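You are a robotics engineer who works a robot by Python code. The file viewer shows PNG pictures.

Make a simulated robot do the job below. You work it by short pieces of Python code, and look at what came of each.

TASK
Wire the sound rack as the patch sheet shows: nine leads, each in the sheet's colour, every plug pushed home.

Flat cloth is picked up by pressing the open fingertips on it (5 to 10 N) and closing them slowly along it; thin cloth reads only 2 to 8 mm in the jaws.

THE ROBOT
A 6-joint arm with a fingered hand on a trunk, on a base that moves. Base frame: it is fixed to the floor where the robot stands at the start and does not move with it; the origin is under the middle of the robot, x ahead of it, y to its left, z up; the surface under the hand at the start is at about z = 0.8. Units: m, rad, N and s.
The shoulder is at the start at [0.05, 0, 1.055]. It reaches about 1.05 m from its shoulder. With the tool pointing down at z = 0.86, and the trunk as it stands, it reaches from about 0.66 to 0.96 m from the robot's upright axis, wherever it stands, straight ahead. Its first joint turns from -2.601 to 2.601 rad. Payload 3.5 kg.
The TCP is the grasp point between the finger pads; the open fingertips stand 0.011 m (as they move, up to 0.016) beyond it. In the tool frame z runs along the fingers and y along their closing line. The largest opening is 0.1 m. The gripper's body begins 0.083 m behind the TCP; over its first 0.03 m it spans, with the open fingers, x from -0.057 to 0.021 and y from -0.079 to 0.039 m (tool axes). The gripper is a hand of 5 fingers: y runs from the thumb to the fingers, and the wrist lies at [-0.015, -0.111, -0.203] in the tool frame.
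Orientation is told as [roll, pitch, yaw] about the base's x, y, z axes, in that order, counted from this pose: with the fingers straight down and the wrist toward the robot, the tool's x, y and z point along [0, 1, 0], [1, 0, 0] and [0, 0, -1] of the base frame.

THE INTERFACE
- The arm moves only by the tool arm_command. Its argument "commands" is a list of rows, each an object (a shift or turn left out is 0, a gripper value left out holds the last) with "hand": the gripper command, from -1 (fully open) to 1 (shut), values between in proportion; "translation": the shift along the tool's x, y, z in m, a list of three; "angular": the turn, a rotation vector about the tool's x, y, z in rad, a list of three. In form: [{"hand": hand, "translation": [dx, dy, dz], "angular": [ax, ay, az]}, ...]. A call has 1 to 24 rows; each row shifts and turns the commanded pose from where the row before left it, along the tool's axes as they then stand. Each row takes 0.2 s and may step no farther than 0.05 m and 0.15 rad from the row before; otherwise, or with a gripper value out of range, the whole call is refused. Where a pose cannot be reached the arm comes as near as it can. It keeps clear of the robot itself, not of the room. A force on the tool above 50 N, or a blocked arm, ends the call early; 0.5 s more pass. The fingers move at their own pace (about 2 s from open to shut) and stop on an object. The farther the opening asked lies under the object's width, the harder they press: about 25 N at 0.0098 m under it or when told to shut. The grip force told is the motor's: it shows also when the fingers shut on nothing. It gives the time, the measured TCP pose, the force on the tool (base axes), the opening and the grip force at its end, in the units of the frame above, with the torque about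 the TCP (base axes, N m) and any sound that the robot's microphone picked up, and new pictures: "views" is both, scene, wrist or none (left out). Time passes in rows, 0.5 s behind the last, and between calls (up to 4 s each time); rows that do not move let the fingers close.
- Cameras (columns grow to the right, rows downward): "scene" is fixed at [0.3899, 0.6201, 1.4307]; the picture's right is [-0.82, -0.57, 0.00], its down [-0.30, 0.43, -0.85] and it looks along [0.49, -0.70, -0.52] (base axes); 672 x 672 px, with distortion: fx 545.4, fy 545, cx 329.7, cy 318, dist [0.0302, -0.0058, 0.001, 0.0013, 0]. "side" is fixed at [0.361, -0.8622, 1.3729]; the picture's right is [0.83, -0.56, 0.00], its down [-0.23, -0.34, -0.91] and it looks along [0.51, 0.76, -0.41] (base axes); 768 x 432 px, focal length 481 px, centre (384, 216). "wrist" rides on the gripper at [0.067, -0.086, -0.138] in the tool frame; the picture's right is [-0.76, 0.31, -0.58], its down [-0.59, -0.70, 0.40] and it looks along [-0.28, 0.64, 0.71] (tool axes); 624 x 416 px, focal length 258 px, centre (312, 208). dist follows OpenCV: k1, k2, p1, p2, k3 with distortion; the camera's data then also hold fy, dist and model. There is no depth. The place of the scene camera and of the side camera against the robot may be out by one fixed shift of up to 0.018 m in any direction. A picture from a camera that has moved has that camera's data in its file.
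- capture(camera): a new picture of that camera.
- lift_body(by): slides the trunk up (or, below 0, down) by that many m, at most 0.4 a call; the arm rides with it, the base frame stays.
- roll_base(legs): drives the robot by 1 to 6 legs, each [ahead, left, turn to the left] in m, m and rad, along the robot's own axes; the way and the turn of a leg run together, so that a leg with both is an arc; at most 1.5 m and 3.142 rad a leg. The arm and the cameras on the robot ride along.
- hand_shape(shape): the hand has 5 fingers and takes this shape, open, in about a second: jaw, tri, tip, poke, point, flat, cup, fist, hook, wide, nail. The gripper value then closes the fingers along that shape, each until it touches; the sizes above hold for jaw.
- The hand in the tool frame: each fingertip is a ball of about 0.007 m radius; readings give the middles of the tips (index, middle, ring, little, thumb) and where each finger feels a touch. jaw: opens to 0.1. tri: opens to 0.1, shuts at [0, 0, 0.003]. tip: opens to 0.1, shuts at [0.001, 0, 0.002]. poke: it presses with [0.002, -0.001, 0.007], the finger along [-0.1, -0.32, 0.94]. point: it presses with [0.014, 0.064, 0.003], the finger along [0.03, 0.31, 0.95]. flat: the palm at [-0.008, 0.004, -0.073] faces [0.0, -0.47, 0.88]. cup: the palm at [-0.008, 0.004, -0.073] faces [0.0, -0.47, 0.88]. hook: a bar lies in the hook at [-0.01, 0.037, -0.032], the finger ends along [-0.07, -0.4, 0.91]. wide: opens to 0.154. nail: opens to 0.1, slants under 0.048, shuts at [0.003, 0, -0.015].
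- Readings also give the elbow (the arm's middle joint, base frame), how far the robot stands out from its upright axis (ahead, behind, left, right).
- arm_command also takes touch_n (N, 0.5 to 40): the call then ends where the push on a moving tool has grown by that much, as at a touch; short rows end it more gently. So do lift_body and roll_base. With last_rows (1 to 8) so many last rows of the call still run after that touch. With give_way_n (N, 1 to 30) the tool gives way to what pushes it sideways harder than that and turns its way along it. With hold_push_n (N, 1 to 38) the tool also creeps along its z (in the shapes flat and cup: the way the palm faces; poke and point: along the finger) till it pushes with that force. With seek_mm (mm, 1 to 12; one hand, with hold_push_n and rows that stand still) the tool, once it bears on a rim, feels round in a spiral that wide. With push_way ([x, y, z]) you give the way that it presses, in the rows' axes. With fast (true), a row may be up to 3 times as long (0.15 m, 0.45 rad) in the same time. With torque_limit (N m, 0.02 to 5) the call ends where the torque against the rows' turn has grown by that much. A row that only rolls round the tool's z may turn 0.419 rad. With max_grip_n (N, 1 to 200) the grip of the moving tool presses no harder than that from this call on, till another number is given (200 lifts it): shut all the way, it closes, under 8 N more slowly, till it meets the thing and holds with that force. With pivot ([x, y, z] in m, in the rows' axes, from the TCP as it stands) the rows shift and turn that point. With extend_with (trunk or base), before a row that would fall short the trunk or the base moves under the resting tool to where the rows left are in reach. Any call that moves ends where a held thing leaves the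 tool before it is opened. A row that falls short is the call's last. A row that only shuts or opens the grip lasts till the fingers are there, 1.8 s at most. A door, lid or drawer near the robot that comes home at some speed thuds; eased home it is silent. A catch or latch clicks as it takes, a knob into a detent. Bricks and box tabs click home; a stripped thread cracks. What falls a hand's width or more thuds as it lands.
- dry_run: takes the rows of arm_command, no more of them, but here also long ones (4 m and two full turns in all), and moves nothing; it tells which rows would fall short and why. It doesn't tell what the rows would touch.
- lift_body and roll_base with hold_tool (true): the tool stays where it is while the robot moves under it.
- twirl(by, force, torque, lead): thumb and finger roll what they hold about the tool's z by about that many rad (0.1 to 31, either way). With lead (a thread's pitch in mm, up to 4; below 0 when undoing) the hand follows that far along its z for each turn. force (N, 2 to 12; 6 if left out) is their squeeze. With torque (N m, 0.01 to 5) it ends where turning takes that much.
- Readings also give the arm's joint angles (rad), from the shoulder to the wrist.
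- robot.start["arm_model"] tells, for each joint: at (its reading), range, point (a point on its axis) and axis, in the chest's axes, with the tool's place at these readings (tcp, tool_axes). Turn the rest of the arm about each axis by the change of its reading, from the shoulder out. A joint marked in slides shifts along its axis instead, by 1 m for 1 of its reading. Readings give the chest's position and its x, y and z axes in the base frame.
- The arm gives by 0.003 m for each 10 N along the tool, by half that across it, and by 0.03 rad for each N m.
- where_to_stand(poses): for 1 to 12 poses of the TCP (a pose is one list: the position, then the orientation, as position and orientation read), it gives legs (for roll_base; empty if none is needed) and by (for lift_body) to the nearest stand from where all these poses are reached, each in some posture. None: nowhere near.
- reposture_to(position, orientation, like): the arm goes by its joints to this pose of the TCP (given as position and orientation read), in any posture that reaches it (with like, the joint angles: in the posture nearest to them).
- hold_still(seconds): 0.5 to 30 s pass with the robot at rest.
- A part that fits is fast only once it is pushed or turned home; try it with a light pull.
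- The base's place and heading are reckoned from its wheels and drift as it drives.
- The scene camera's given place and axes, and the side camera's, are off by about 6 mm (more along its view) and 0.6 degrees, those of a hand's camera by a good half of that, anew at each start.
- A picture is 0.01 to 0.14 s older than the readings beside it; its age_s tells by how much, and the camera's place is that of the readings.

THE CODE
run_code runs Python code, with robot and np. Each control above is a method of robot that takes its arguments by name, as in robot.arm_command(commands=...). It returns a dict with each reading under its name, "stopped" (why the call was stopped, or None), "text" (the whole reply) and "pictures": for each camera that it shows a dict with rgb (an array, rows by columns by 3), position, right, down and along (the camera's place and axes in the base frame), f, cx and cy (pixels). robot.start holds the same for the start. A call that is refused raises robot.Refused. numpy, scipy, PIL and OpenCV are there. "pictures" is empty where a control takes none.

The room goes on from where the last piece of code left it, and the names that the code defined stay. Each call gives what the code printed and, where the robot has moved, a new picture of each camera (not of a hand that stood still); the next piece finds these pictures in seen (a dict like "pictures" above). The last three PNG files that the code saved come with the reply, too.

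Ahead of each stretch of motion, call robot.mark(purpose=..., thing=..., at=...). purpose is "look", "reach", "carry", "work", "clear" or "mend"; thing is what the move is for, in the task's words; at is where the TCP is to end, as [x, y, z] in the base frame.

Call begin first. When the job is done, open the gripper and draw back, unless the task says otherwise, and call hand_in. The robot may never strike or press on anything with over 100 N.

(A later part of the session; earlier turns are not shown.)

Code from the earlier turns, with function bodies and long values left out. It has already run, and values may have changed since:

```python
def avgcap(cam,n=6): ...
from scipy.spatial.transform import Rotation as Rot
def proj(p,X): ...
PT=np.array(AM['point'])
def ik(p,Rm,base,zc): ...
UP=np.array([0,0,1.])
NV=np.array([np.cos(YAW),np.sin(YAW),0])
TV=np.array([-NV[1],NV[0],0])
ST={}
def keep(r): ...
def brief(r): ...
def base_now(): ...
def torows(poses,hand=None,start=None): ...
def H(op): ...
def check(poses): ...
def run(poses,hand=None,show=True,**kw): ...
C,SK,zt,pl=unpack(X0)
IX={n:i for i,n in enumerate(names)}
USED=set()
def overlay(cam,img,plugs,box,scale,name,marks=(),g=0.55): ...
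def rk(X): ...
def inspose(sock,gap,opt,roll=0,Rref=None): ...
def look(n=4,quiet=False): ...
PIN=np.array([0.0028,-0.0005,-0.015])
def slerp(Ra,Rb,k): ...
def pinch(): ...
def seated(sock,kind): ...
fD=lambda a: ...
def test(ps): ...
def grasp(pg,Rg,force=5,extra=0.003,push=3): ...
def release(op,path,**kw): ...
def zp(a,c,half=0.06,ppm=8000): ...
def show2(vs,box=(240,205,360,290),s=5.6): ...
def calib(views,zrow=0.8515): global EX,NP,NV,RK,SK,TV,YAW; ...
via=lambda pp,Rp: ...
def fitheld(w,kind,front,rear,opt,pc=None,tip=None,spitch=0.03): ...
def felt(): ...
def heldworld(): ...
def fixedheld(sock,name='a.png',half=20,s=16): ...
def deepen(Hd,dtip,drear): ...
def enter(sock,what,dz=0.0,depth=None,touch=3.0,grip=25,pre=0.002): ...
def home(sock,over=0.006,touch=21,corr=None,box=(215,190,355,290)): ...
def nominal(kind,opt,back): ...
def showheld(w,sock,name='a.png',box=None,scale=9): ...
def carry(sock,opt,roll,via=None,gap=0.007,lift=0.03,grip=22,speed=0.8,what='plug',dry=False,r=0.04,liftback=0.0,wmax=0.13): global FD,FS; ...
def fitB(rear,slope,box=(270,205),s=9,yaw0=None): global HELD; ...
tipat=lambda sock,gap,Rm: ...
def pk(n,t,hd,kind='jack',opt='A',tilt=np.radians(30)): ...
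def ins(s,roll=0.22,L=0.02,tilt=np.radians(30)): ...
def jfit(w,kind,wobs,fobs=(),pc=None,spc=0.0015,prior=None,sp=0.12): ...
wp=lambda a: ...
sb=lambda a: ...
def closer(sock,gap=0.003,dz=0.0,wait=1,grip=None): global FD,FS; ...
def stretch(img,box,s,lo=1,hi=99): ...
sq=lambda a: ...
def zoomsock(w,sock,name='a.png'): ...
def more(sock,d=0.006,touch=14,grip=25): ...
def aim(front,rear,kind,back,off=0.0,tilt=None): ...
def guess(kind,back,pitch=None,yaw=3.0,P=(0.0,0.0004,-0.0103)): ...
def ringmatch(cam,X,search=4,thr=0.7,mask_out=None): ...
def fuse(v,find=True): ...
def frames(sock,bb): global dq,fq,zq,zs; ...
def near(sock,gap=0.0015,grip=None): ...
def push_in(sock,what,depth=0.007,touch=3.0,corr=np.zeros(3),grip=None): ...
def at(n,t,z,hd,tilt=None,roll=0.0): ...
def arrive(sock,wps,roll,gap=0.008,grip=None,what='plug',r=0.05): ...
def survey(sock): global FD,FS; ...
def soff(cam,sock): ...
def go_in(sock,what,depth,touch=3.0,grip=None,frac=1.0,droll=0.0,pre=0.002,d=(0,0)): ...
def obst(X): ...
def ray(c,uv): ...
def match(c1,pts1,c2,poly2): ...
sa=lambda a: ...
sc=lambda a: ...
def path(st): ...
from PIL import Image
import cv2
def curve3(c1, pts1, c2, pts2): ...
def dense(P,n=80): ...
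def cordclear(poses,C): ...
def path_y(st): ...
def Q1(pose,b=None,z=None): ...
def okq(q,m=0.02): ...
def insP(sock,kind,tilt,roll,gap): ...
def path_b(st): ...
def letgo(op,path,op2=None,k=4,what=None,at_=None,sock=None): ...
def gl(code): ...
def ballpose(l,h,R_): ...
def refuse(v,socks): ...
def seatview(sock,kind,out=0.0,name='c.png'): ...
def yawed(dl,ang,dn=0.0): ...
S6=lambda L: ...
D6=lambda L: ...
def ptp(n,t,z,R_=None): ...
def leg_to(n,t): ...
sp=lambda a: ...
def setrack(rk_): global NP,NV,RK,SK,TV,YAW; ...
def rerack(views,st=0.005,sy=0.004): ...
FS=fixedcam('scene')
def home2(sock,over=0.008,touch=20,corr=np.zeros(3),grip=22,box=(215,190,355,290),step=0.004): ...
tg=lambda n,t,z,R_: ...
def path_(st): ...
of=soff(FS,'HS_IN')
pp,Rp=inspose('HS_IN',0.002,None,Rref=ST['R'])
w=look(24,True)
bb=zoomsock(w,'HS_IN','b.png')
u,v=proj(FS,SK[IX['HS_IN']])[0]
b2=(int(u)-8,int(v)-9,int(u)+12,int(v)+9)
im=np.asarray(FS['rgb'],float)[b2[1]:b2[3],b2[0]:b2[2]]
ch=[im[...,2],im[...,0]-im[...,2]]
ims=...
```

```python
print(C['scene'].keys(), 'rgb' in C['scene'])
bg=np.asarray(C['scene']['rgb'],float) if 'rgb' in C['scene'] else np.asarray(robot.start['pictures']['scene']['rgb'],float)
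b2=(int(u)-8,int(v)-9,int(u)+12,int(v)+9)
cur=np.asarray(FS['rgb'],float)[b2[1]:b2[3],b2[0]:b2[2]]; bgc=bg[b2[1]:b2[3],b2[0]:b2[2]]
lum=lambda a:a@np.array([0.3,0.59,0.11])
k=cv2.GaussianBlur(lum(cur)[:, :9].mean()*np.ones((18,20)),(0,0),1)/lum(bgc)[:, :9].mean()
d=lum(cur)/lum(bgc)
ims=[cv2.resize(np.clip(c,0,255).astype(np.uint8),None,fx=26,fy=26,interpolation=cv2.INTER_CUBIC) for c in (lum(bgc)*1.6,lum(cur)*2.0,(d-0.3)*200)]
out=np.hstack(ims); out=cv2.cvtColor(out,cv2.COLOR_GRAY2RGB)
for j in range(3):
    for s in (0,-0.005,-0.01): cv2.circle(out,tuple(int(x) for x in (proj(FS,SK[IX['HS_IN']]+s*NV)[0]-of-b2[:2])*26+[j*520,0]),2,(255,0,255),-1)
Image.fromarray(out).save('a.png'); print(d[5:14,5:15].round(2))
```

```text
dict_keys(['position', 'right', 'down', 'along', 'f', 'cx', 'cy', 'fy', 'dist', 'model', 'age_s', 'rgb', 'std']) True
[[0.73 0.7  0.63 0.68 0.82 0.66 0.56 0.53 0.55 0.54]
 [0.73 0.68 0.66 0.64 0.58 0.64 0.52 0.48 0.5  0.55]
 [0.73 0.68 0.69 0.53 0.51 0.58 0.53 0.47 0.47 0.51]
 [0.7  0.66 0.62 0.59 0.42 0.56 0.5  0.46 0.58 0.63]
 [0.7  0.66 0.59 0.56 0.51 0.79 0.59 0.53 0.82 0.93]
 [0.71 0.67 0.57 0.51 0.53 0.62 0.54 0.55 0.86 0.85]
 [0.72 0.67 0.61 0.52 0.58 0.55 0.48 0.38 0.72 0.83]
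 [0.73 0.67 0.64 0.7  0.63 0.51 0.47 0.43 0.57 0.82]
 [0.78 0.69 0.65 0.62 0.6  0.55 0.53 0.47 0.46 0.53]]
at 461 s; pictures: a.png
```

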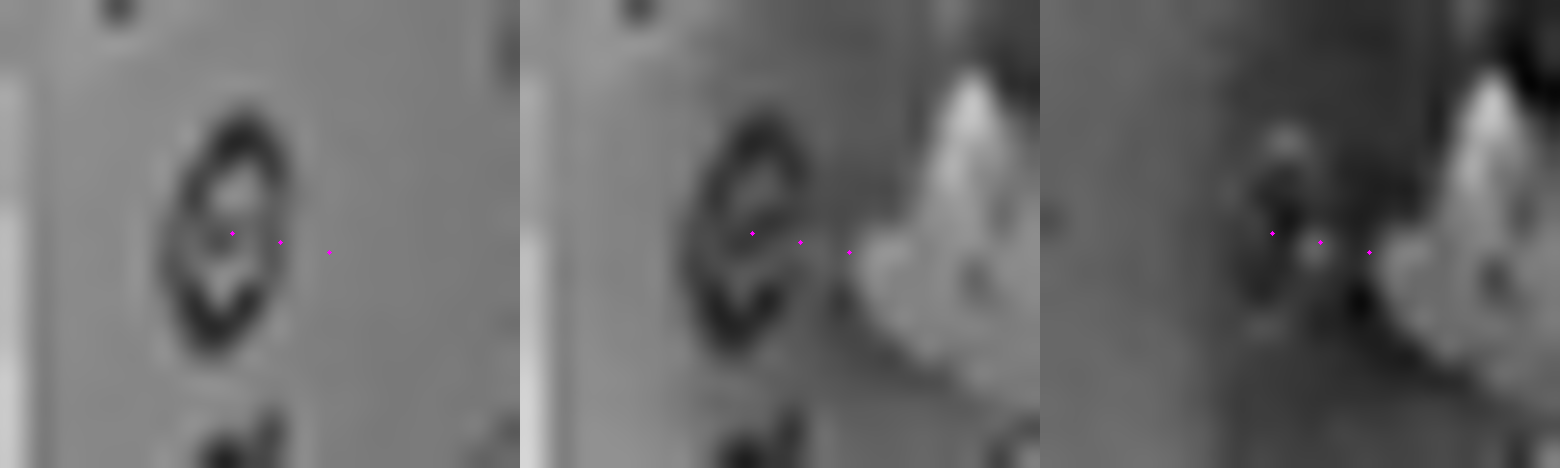

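```python
refuse(w,{'HS_IN':zq((232,392))})
HELD=jfit(w,'mini',[('axis',zq((290,412)),0.3),('front',zq((567,545)),0.3),('rear',wp((1085,628)),0.5)],[(FS,'tip',proj(FS,SK[IX['HS_IN']])[0]+[0,-0.2],0.3)],pc=felt(),spc=0.003)
showheld(w,'HS_IN')
corr=0.0003*TV-0.0005*UP
ps=[(ST['p']+corr-0.0003*NV,ST['R'])]+[(ST['p']+corr+NV*d_,ST['R']) for d_ in (0.002,0.0045,0.007,0.0095)]
r=run(ps,touch_n=4.0); w=look(12); showheld(w,'HS_IN'); FS['rgb']=avgcap('scene',16)['rgb']; fixedheld('HS_IN','c.png')
```

```text
d [-0.8 -1.1  0.4  0.9  0.4 -0.8] [0.001, 0.002, 0.001, 0.002]
res [-0.6  0.2 -0.5  0.1  1.1 -0.2  0.3  0.5 -0.7 -0.4  0.2 -0.3] 
 axis at pinch [  2.1  -0.7 -13.3] behind front 22.7 pitch 23.0 yaw 3.4
tip-socket (n,t,z) mm [-0.2  0.   0.7] axis t,z deg [-0.6 -4.7]
time: 463.1 | position: [1.0787, -0.353, 0.9305] | orientation: [0.328, 0.138, -1.415] | contact_force: [-0.9, -0.5, -0.2] | wrist_torque: [0.04, -0.01, -0.01] | opening: 0.0036 | finger_force: 12.6 | fingertips: [[0.0051, 0.0083, -0.0152], [-0.0091, -0.0159, -0.0491], [-0.0235, -0.0191, -0.0543], [-0.0327, -0.0163, -0.0626], [0.0049, -0.0116, -0.0164]] | touch: [[0.002, 0.0072, -0.0102], -, -, -, [0.0014, -0.0046, -0.0081]] | joint angles: [0.154, 1.539, 0.0, 0.244, -0.438, -1.133, 1.487] | joints allow a turn about the tool's z of: [0.873, -2.793] | stopped in row 5: the force on the tool changed by as much as was asked; the commanded pose now lies on the row's line, as far along as the tool got
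   off target mm [-1.7 -1.8  0.9] rad [-0.003 -0.001 -0.   ]
look: socks [] d [ 0.1  0.8 -0.3  0.9  1.2  0.4] res []
tip-socket (n,t,z) mm [ 7.7 -0.4  0.8] axis t,z deg [-0.6 -4.7]
at 463 s; pictures: scene, wrist, side, a.png, c.png
```

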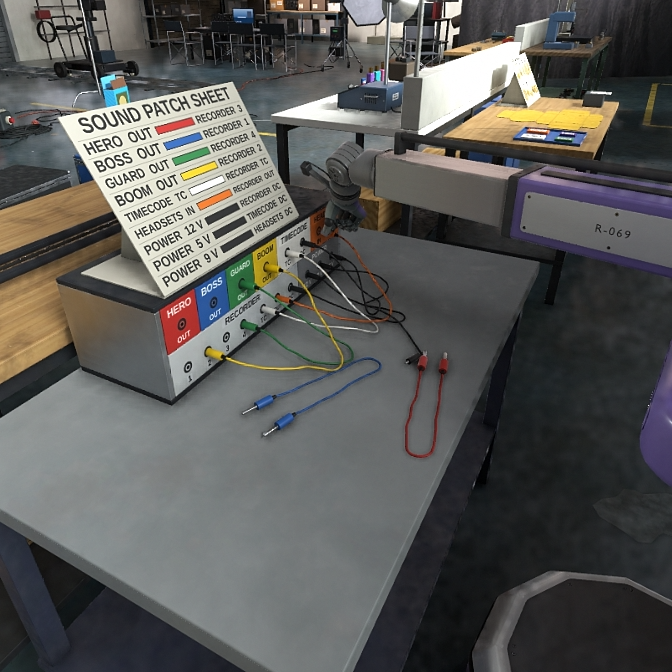

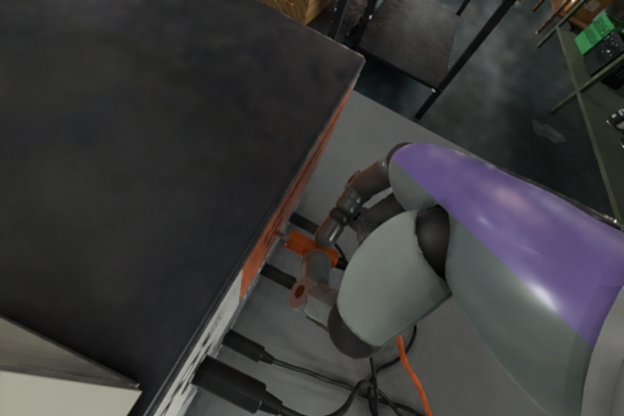

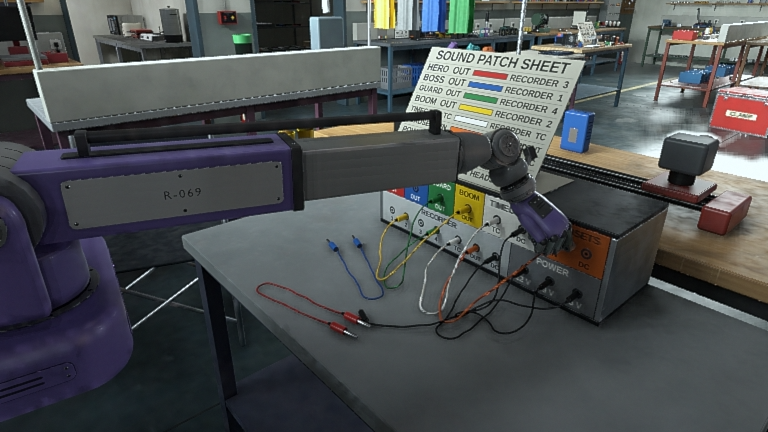

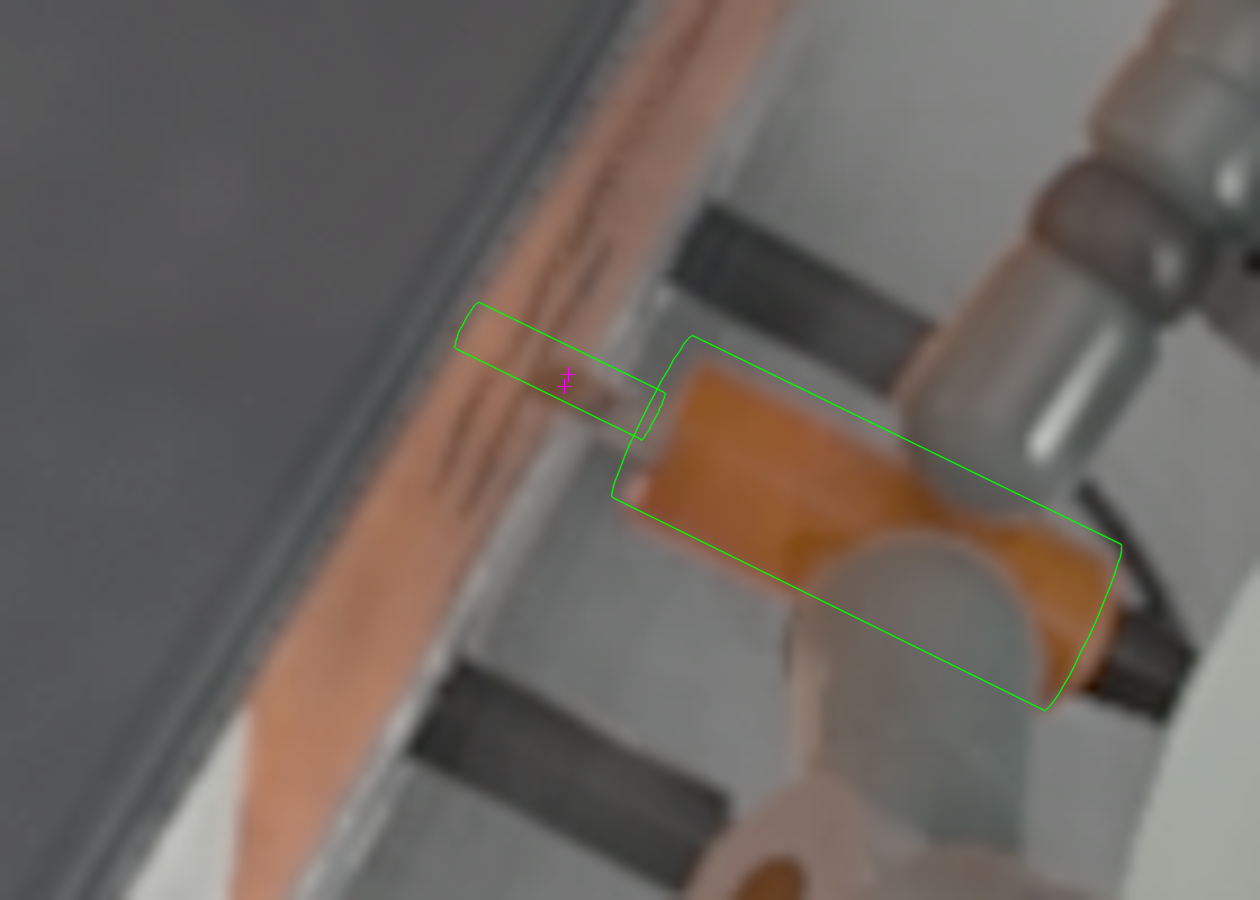

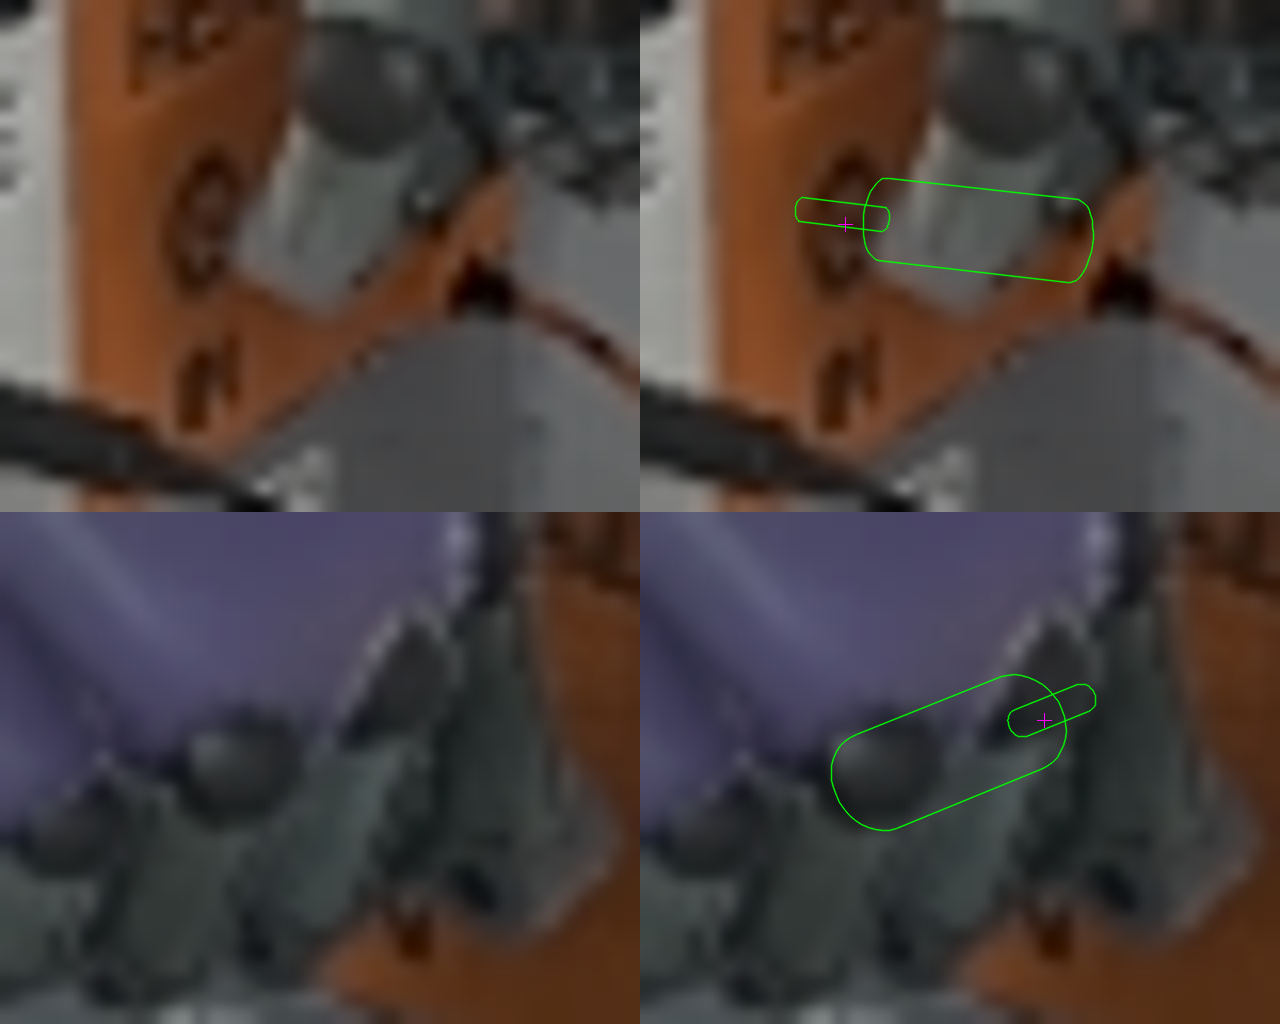

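```python
ps=[(ST['p']+0.0004*TV*min(1,i+1)+NV*0.0028*(i+1),ST['R']) for i in range(4)]
r=run(ps,touch_n=7.0); w=look(12); FS['rgb']=avgcap('scene',16)['rgb']
t_,a_,k_=seated('HS_IN','mini'); SH=SK[IX['HS_IN']]
def sview(sock,kind,out,others=(),box=(235,190,375,310)):
    t_,a_,k_=seated(sock,kind); pl=[(t_-out*NV,a_,k_)]+[seated(*o) for o in others]
    overlay(w['cam'],w['rgb'],pl,box,8,'a.png',g=0.55)
    u,v=proj(FS,SK[IX[sock]]-0.025*NV)[0].round().astype(int); bx=(u-22,v-14,u+22,v+14)
    Image.fromarray(np.vstack([overlay(FS,FS['rgb'],m,bx,24,None,marks=[SK[IX[sock]]],g=0.6) for m in ([],pl)])).save('b.png')
    print('pinch-socket',((rk(pinch())-rk(SK[IX[sock]]))*1000).round(1))
sview('HS_IN','mini',0.007,[('P5','dc'),('P9','dc')])
```

```text
time: 464.5 | position: [1.0838, -0.3503, 0.9305] | orientation: [0.328, 0.138, -1.413] | contact_force: [0.0, 1.8, 0.8] | wrist_torque: [0.0, 0.0, 0.09] | opening: 0.0039 | finger_force: 12.6 | fingertips: [[0.0043, 0.0097, -0.0147], [-0.0091, -0.0159, -0.0491], [-0.0235, -0.0191, -0.0543], [-0.0327, -0.0163, -0.0626], [0.0038, -0.0105, -0.0164]] | touch: [[0.0006, 0.0065, -0.0091], -, -, -, [0.001, -0.0045, -0.0082]] | joint angles: [0.15, 1.541, 0.0, 0.25, -0.438, -1.134, 1.487] | joints allow a turn about the tool's z of: [0.698, -2.618] | stopped in row 4: the force on the tool changed by as much as was asked; the commanded pose now lies on the row's line, as far along as the tool got
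   off target mm [-6.1  0.1  0.3] rad [-0.001 -0.001  0.002]
look: socks [] d [-0.2 -0.2  0.9 -0.1  0.2 -0.7] res []
pinch-socket [-23.7   0.7   6.9]
at 464 s; pictures: scene, wrist, side, a.png, b.png
```

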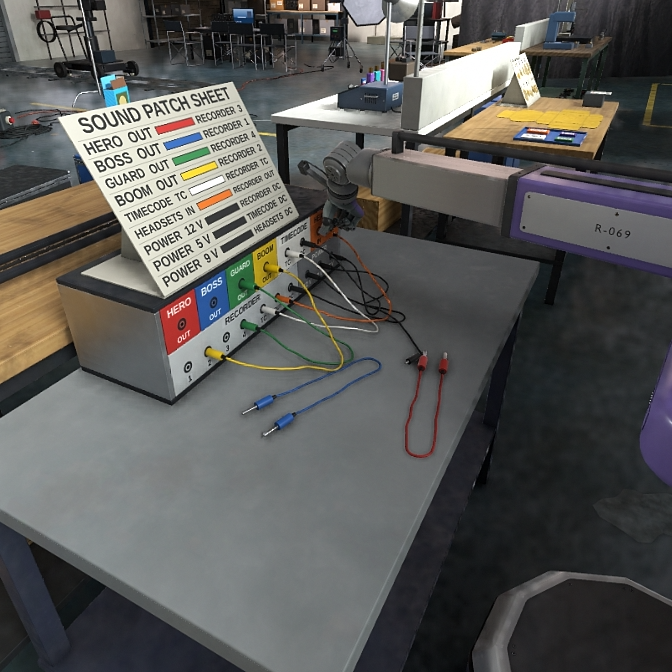

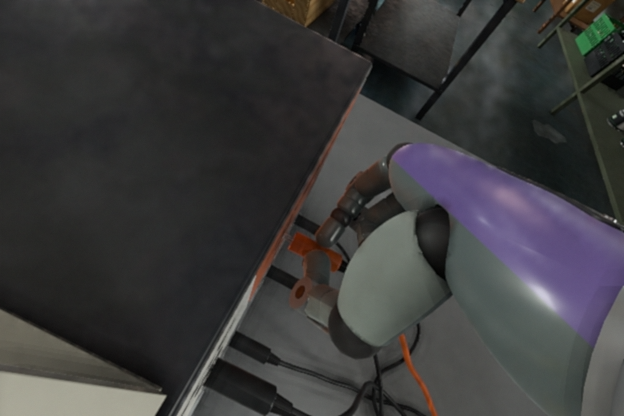

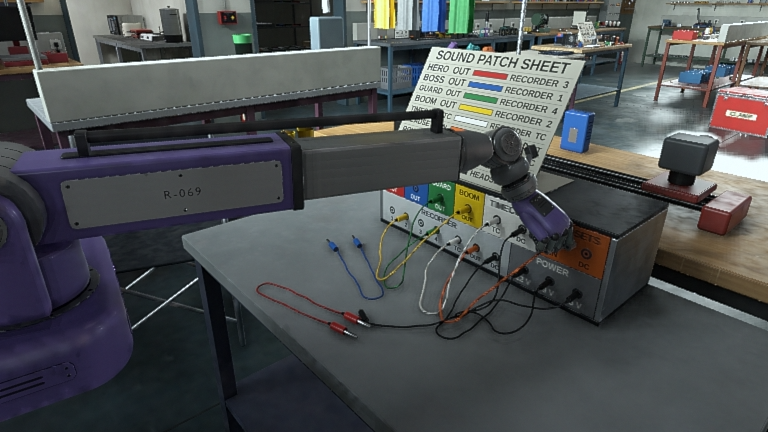

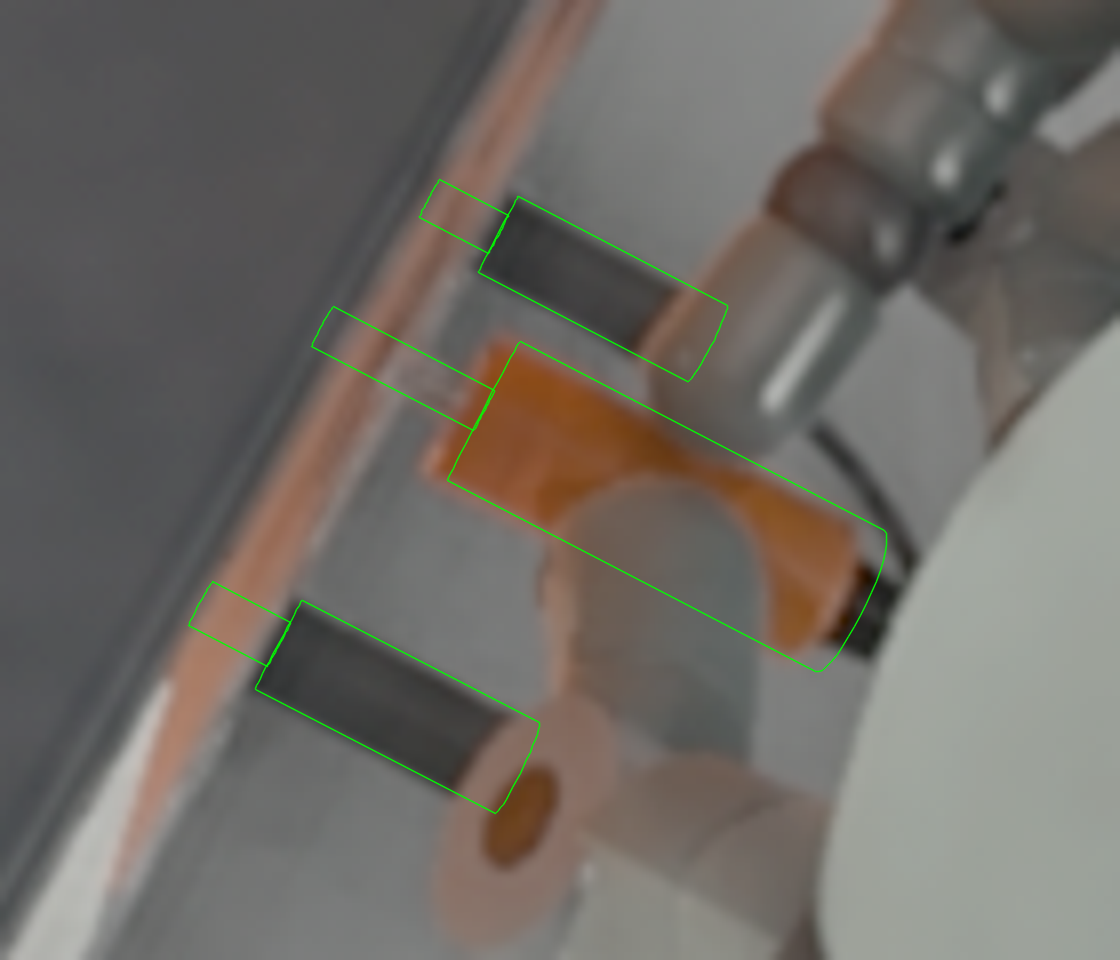

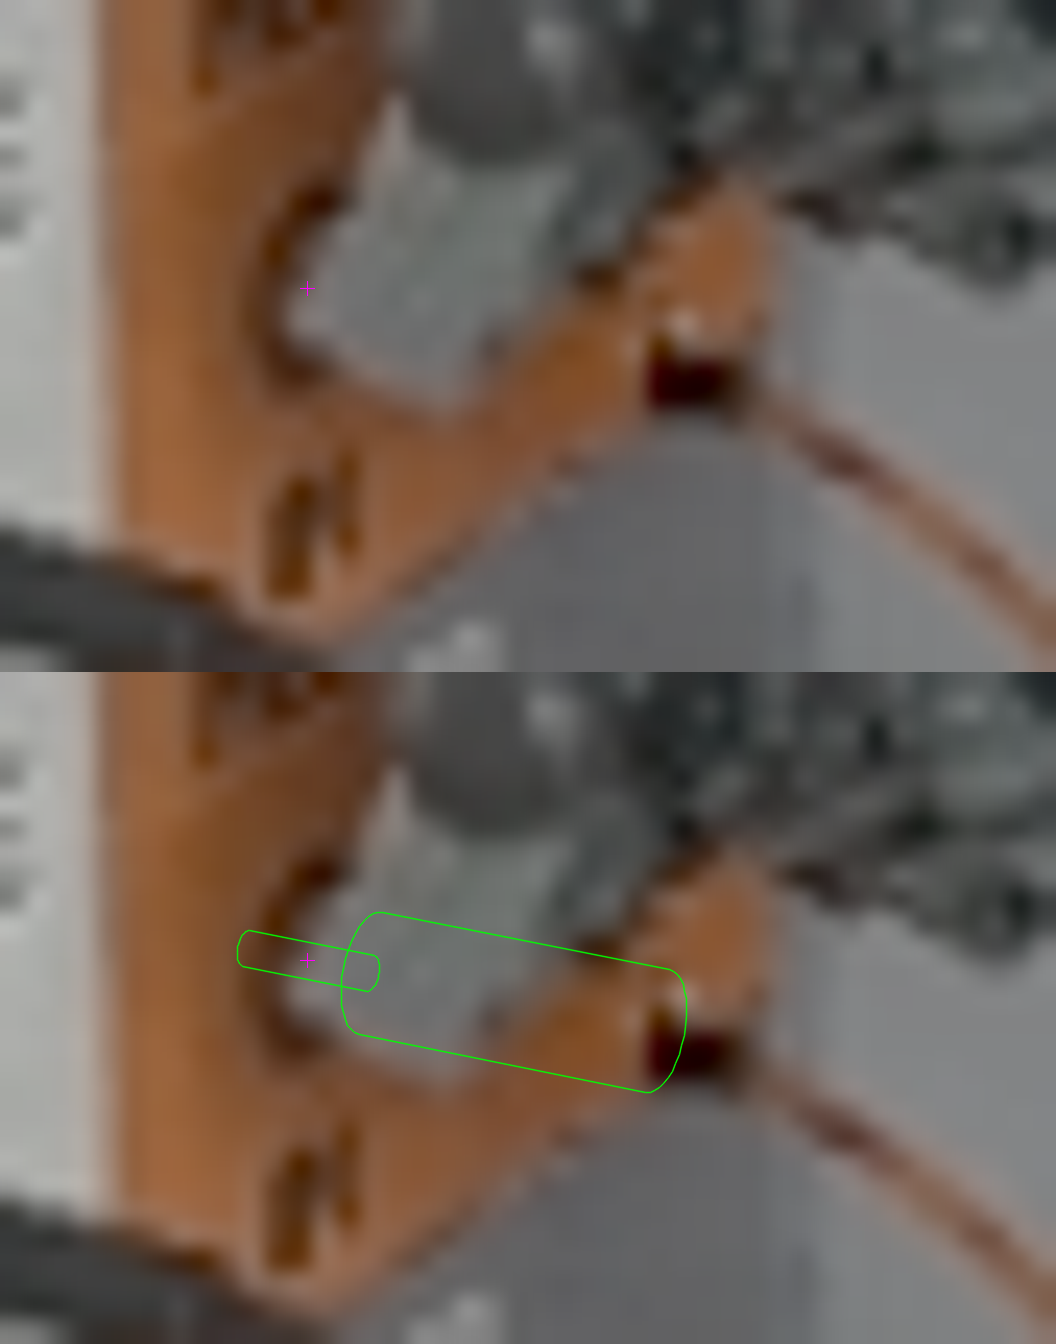

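```python
ps=[(ST['p']-0.0005*UP*min(3,i+1)+NV*0.003*(i+1),ST['R']) for i in range(4)]
check(ps)
r=run(ps,1.0,touch_n=17.0,max_grip_n=25)
if 'snap' in r['text']: USED.add('HS_IN')
w=look(12); FS['rgb']=avgcap('scene',16)['rgb']; sview('HS_IN','mini',0.0,[('P5','dc'),('P9','dc')])
```

```text
4 rows; clear {'rack': (0.006, 'idxdip'), 'sheet': (0.028, 'cam'), 'table': (0.139, 'idxdip'), 'plugs': (0.021, 'thumbip')} slide 0.564..0.565 q5 -0.98..-0.98 |q4| 0.19 |q6| 2.40 dq 0.01
time: 465.7 | position: [1.0897, -0.3517, 0.9309] | orientation: [0.327, 0.14, -1.417] | contact_force: [-10.8, -0.7, 1.8] | wrist_torque: [0.03, -0.02, -0.11] | opening: 0.0034 | finger_force: 25.5 | fingertips: [[0.004, 0.0089, -0.0163], [-0.0091, -0.0159, -0.0491], [-0.0235, -0.0191, -0.0543], [-0.0327, -0.0163, -0.0626], [0.0004, -0.0103, -0.0151]] | touch: [[-0.0001, 0.0067, -0.0091], -, -, -, [-0.0043, -0.0046, -0.0086]] | joint angles: [0.148, 1.541, 0.0, 0.258, -0.442, -1.138, 1.494] | joints allow a turn about the tool's z of: [0.698, -2.618]
   off target mm [-5.8 -2.6  1. ] rad [ 0.002  0.001 -0.003]
look: socks [] d [-0.   0.3 -0.1 -0.5 -0.1 -0.1] res []
pinch-socket [-17.8  -1.    6.2]
at 466 s; pictures: scene, wrist, side, a.png, b.png
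```

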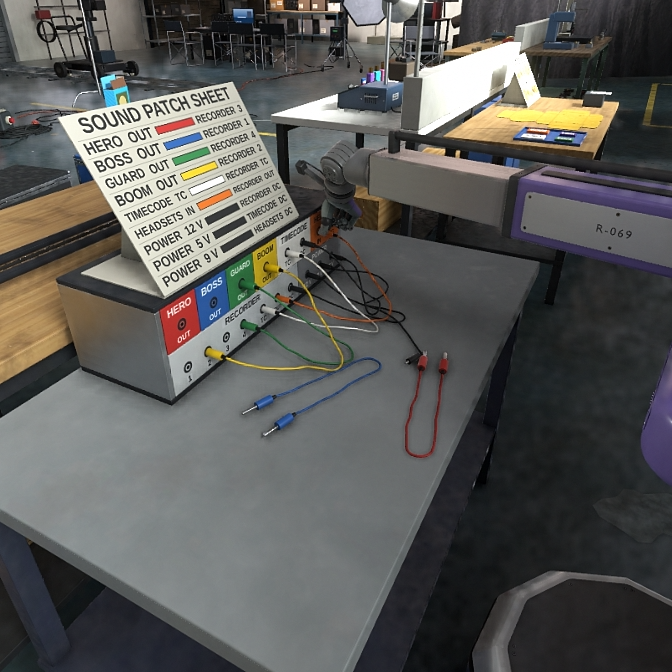

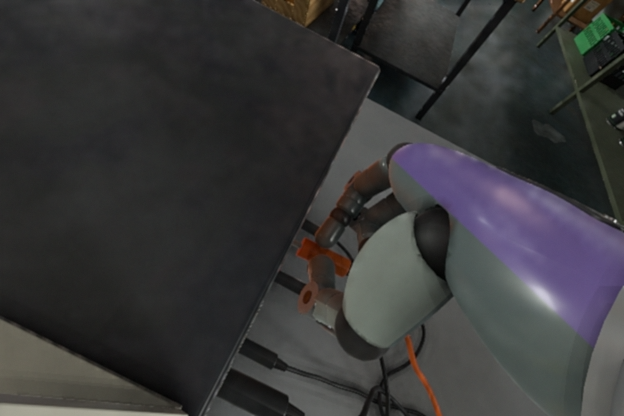

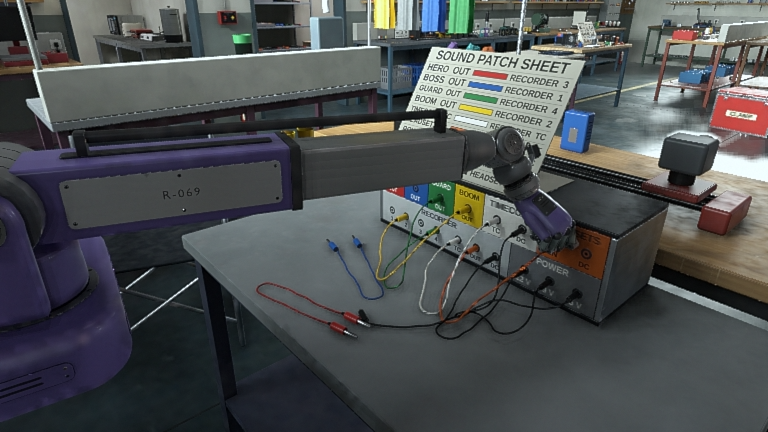

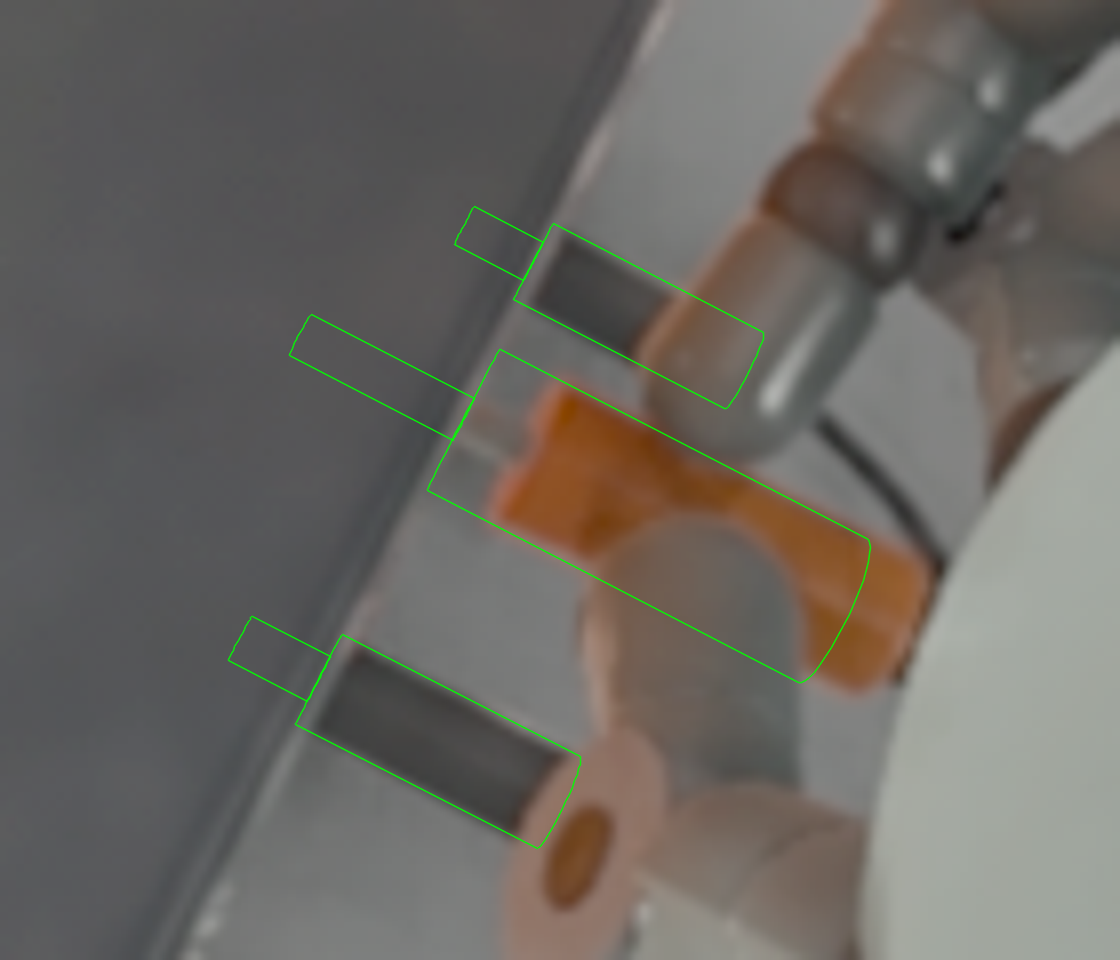

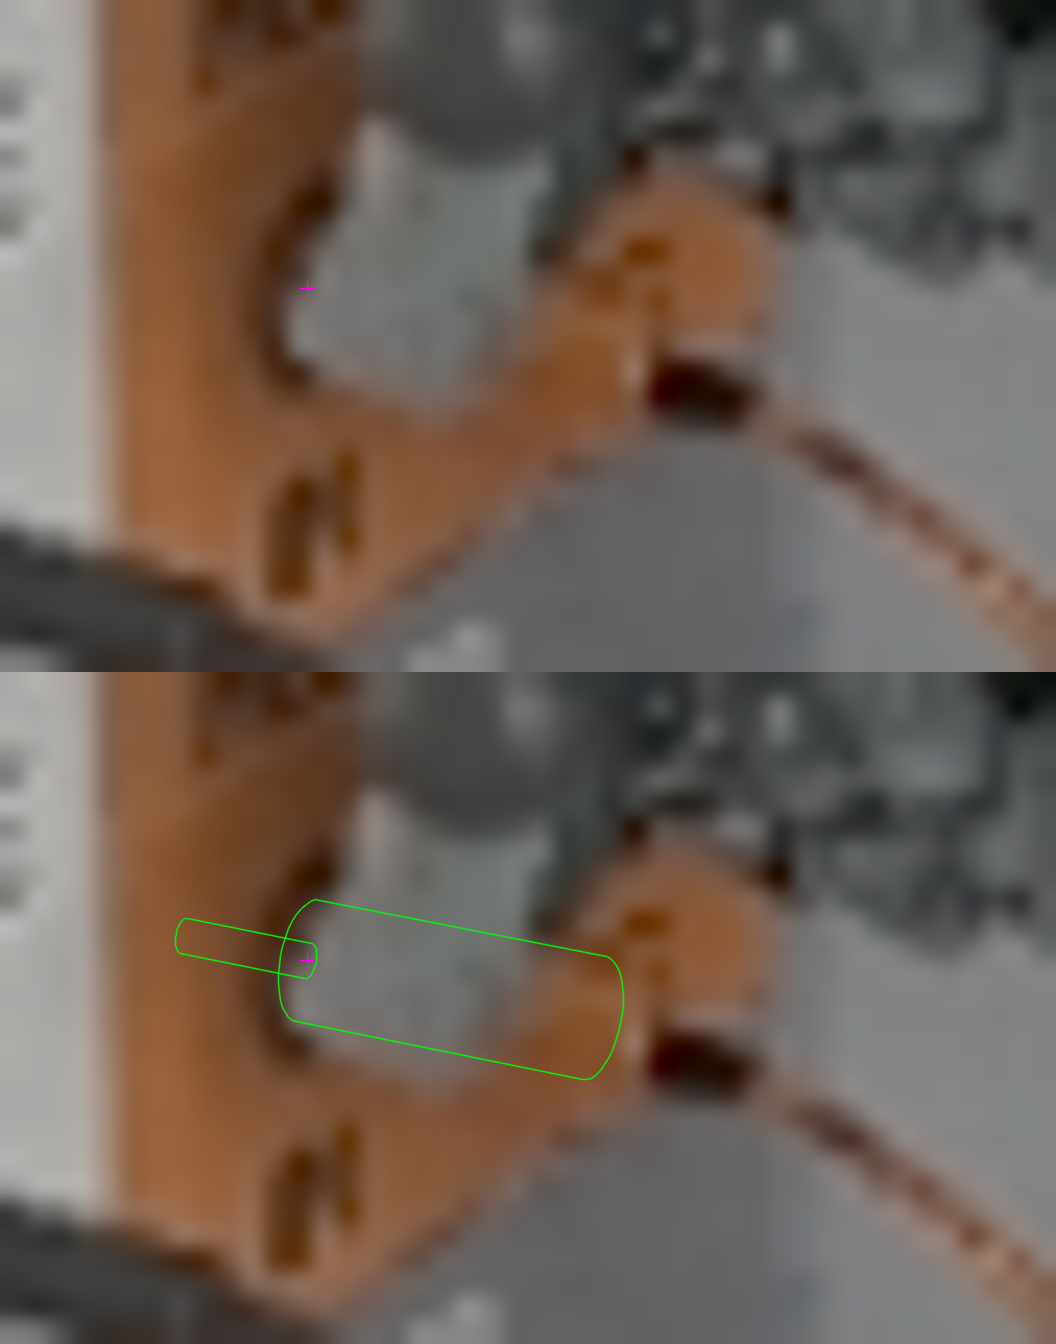

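```python
print(base_now(), ik(ST['p'],ST['R'],*base_now()), ST['joint angles'])
```

```text
([0.2208, -0.1633, np.float64(-0.011700636129684966)], 1.154) [-2.5038  0.3998  0.      0.5641  0.189  -0.9756 -2.3967] [0.148, 1.541, 0.0, 0.258, -0.442, -1.138, 1.494]
at 466 s; pictures: none, as the robot has not moved
```

```python
print(np.array(PT).round(4), robot.start['chest position'])
SH=np.array([0.05,0,1.055])-np.array(robot.start['chest position']); print(SH, ik(ST['p'],ST['R'],*base_now()).round(3), ST['joint angles'])
print(ik(ST['p'],ST['R'],*base_now()).round(3)-np.array(ST['joint angles']))
```

```text
[[ 0.0493 -0.0002 -0.1296]
 [ 0.0492 -0.0002  0.0004]
 [ 0.3253 -0.1017  0.2079]
 [ 0.529  -0.1767  0.361 ]
 [ 0.529  -0.1767  0.361 ]
 [ 0.6057 -0.2049  0.4186]
 [ 0.6449 -0.2049  0.3667]] [0.0014, 0.0008, 1.0537]
[ 0.0486 -0.0008  0.0013] [ 0.146  1.539  0.     0.259 -0.442 -1.136  1.495] [0.148, 1.541, 0.0, 0.258, -0.442, -1.138, 1.494]
[-0.002 -0.002  0.     0.001  0.     0.002  0.001]
at 466 s; pictures: none, as the robot has not moved
```

```python
SH=np.array(PT[1]).copy()
def tgs(sock,n,t,z,R_): return (SK[IX[sock]]+n*NV+t*TV+z*UP-R_@PIN,R_)
Rn=Rot.from_rotvec(TV*np.radians(-2.5)).as_matrix()@ST['R']
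robot.mark(purpose="mend",thing="orange lead's plug in HEADSETS IN",at=[float(x) for x in tgs('HS_IN',-0.028,0,-0.001,Rn)[0]])
p0=ST['p'].copy(); R_=ST['R'].copy()
ps=[tgs('HS_IN',-0.022,0.0,0.004,slerp(R_,Rn,0.5)),tgs('HS_IN',-0.027,0,0.0005,Rn),tgs('HS_IN',-0.0275,0,-0.001,Rn)]
check(ps+[tgs('HS_IN',-0.016,0,0,Rn)])
rows=torows([(p0-0.004*NV+0.0008*UP,R_)])+[{'hand':H(0.018)}]+torows(ps,start=(p0-0.004*NV+0.0008*UP,R_))
r=keep(robot.arm_command(commands=rows)); brief(r)
w=look(12); FS['rgb']=avgcap('scene',16)['rgb']; sview('HS_IN','mini',0.0055,[('P5','dc'),('P9','dc')])
```

```text
4 rows; clear {'rack': (0.011, 'idxdip'), 'sheet': (0.035, 'cam'), 'table': (0.133, 'idxdip'), 'plugs': (0.02, 'thumbip')} slide 0.241..0.252 q5 -1.11..-1.08 |q4| 0.44 |q6| 1.52 dq 0.03
time: 468.3 | position: [1.0846, -0.3513, 0.9215] | orientation: [0.374, 0.139, -1.408] | contact_force: [-1.1, -0.8, 2.2] | wrist_torque: [0.01, 0.01, 0.01] | opening: 0.0191 | finger_force: 0.1 | fingertips: [[0.003, 0.0169, -0.0141], [-0.0092, -0.0115, -0.0333], [-0.0227, -0.0164, -0.0411], [-0.0325, -0.0159, -0.0487], [0.0016, -0.0173, -0.015]] | touch: [-, [-0.0067, 0.0036, -0.0257], -, -, -] | joint angles: [0.154, 1.522, 0.0, 0.243, -0.436, -1.077, 1.515] | joints allow a turn about the tool's z of: [0.873, -2.793]
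look: socks [] d [-0.1  0.8 -0.1  0.2  1.3 -1. ] res []
pinch-socket [-23.6   0.5  -3.2]
at 468 s; pictures: scene, wrist, side, a.png, b.png
```

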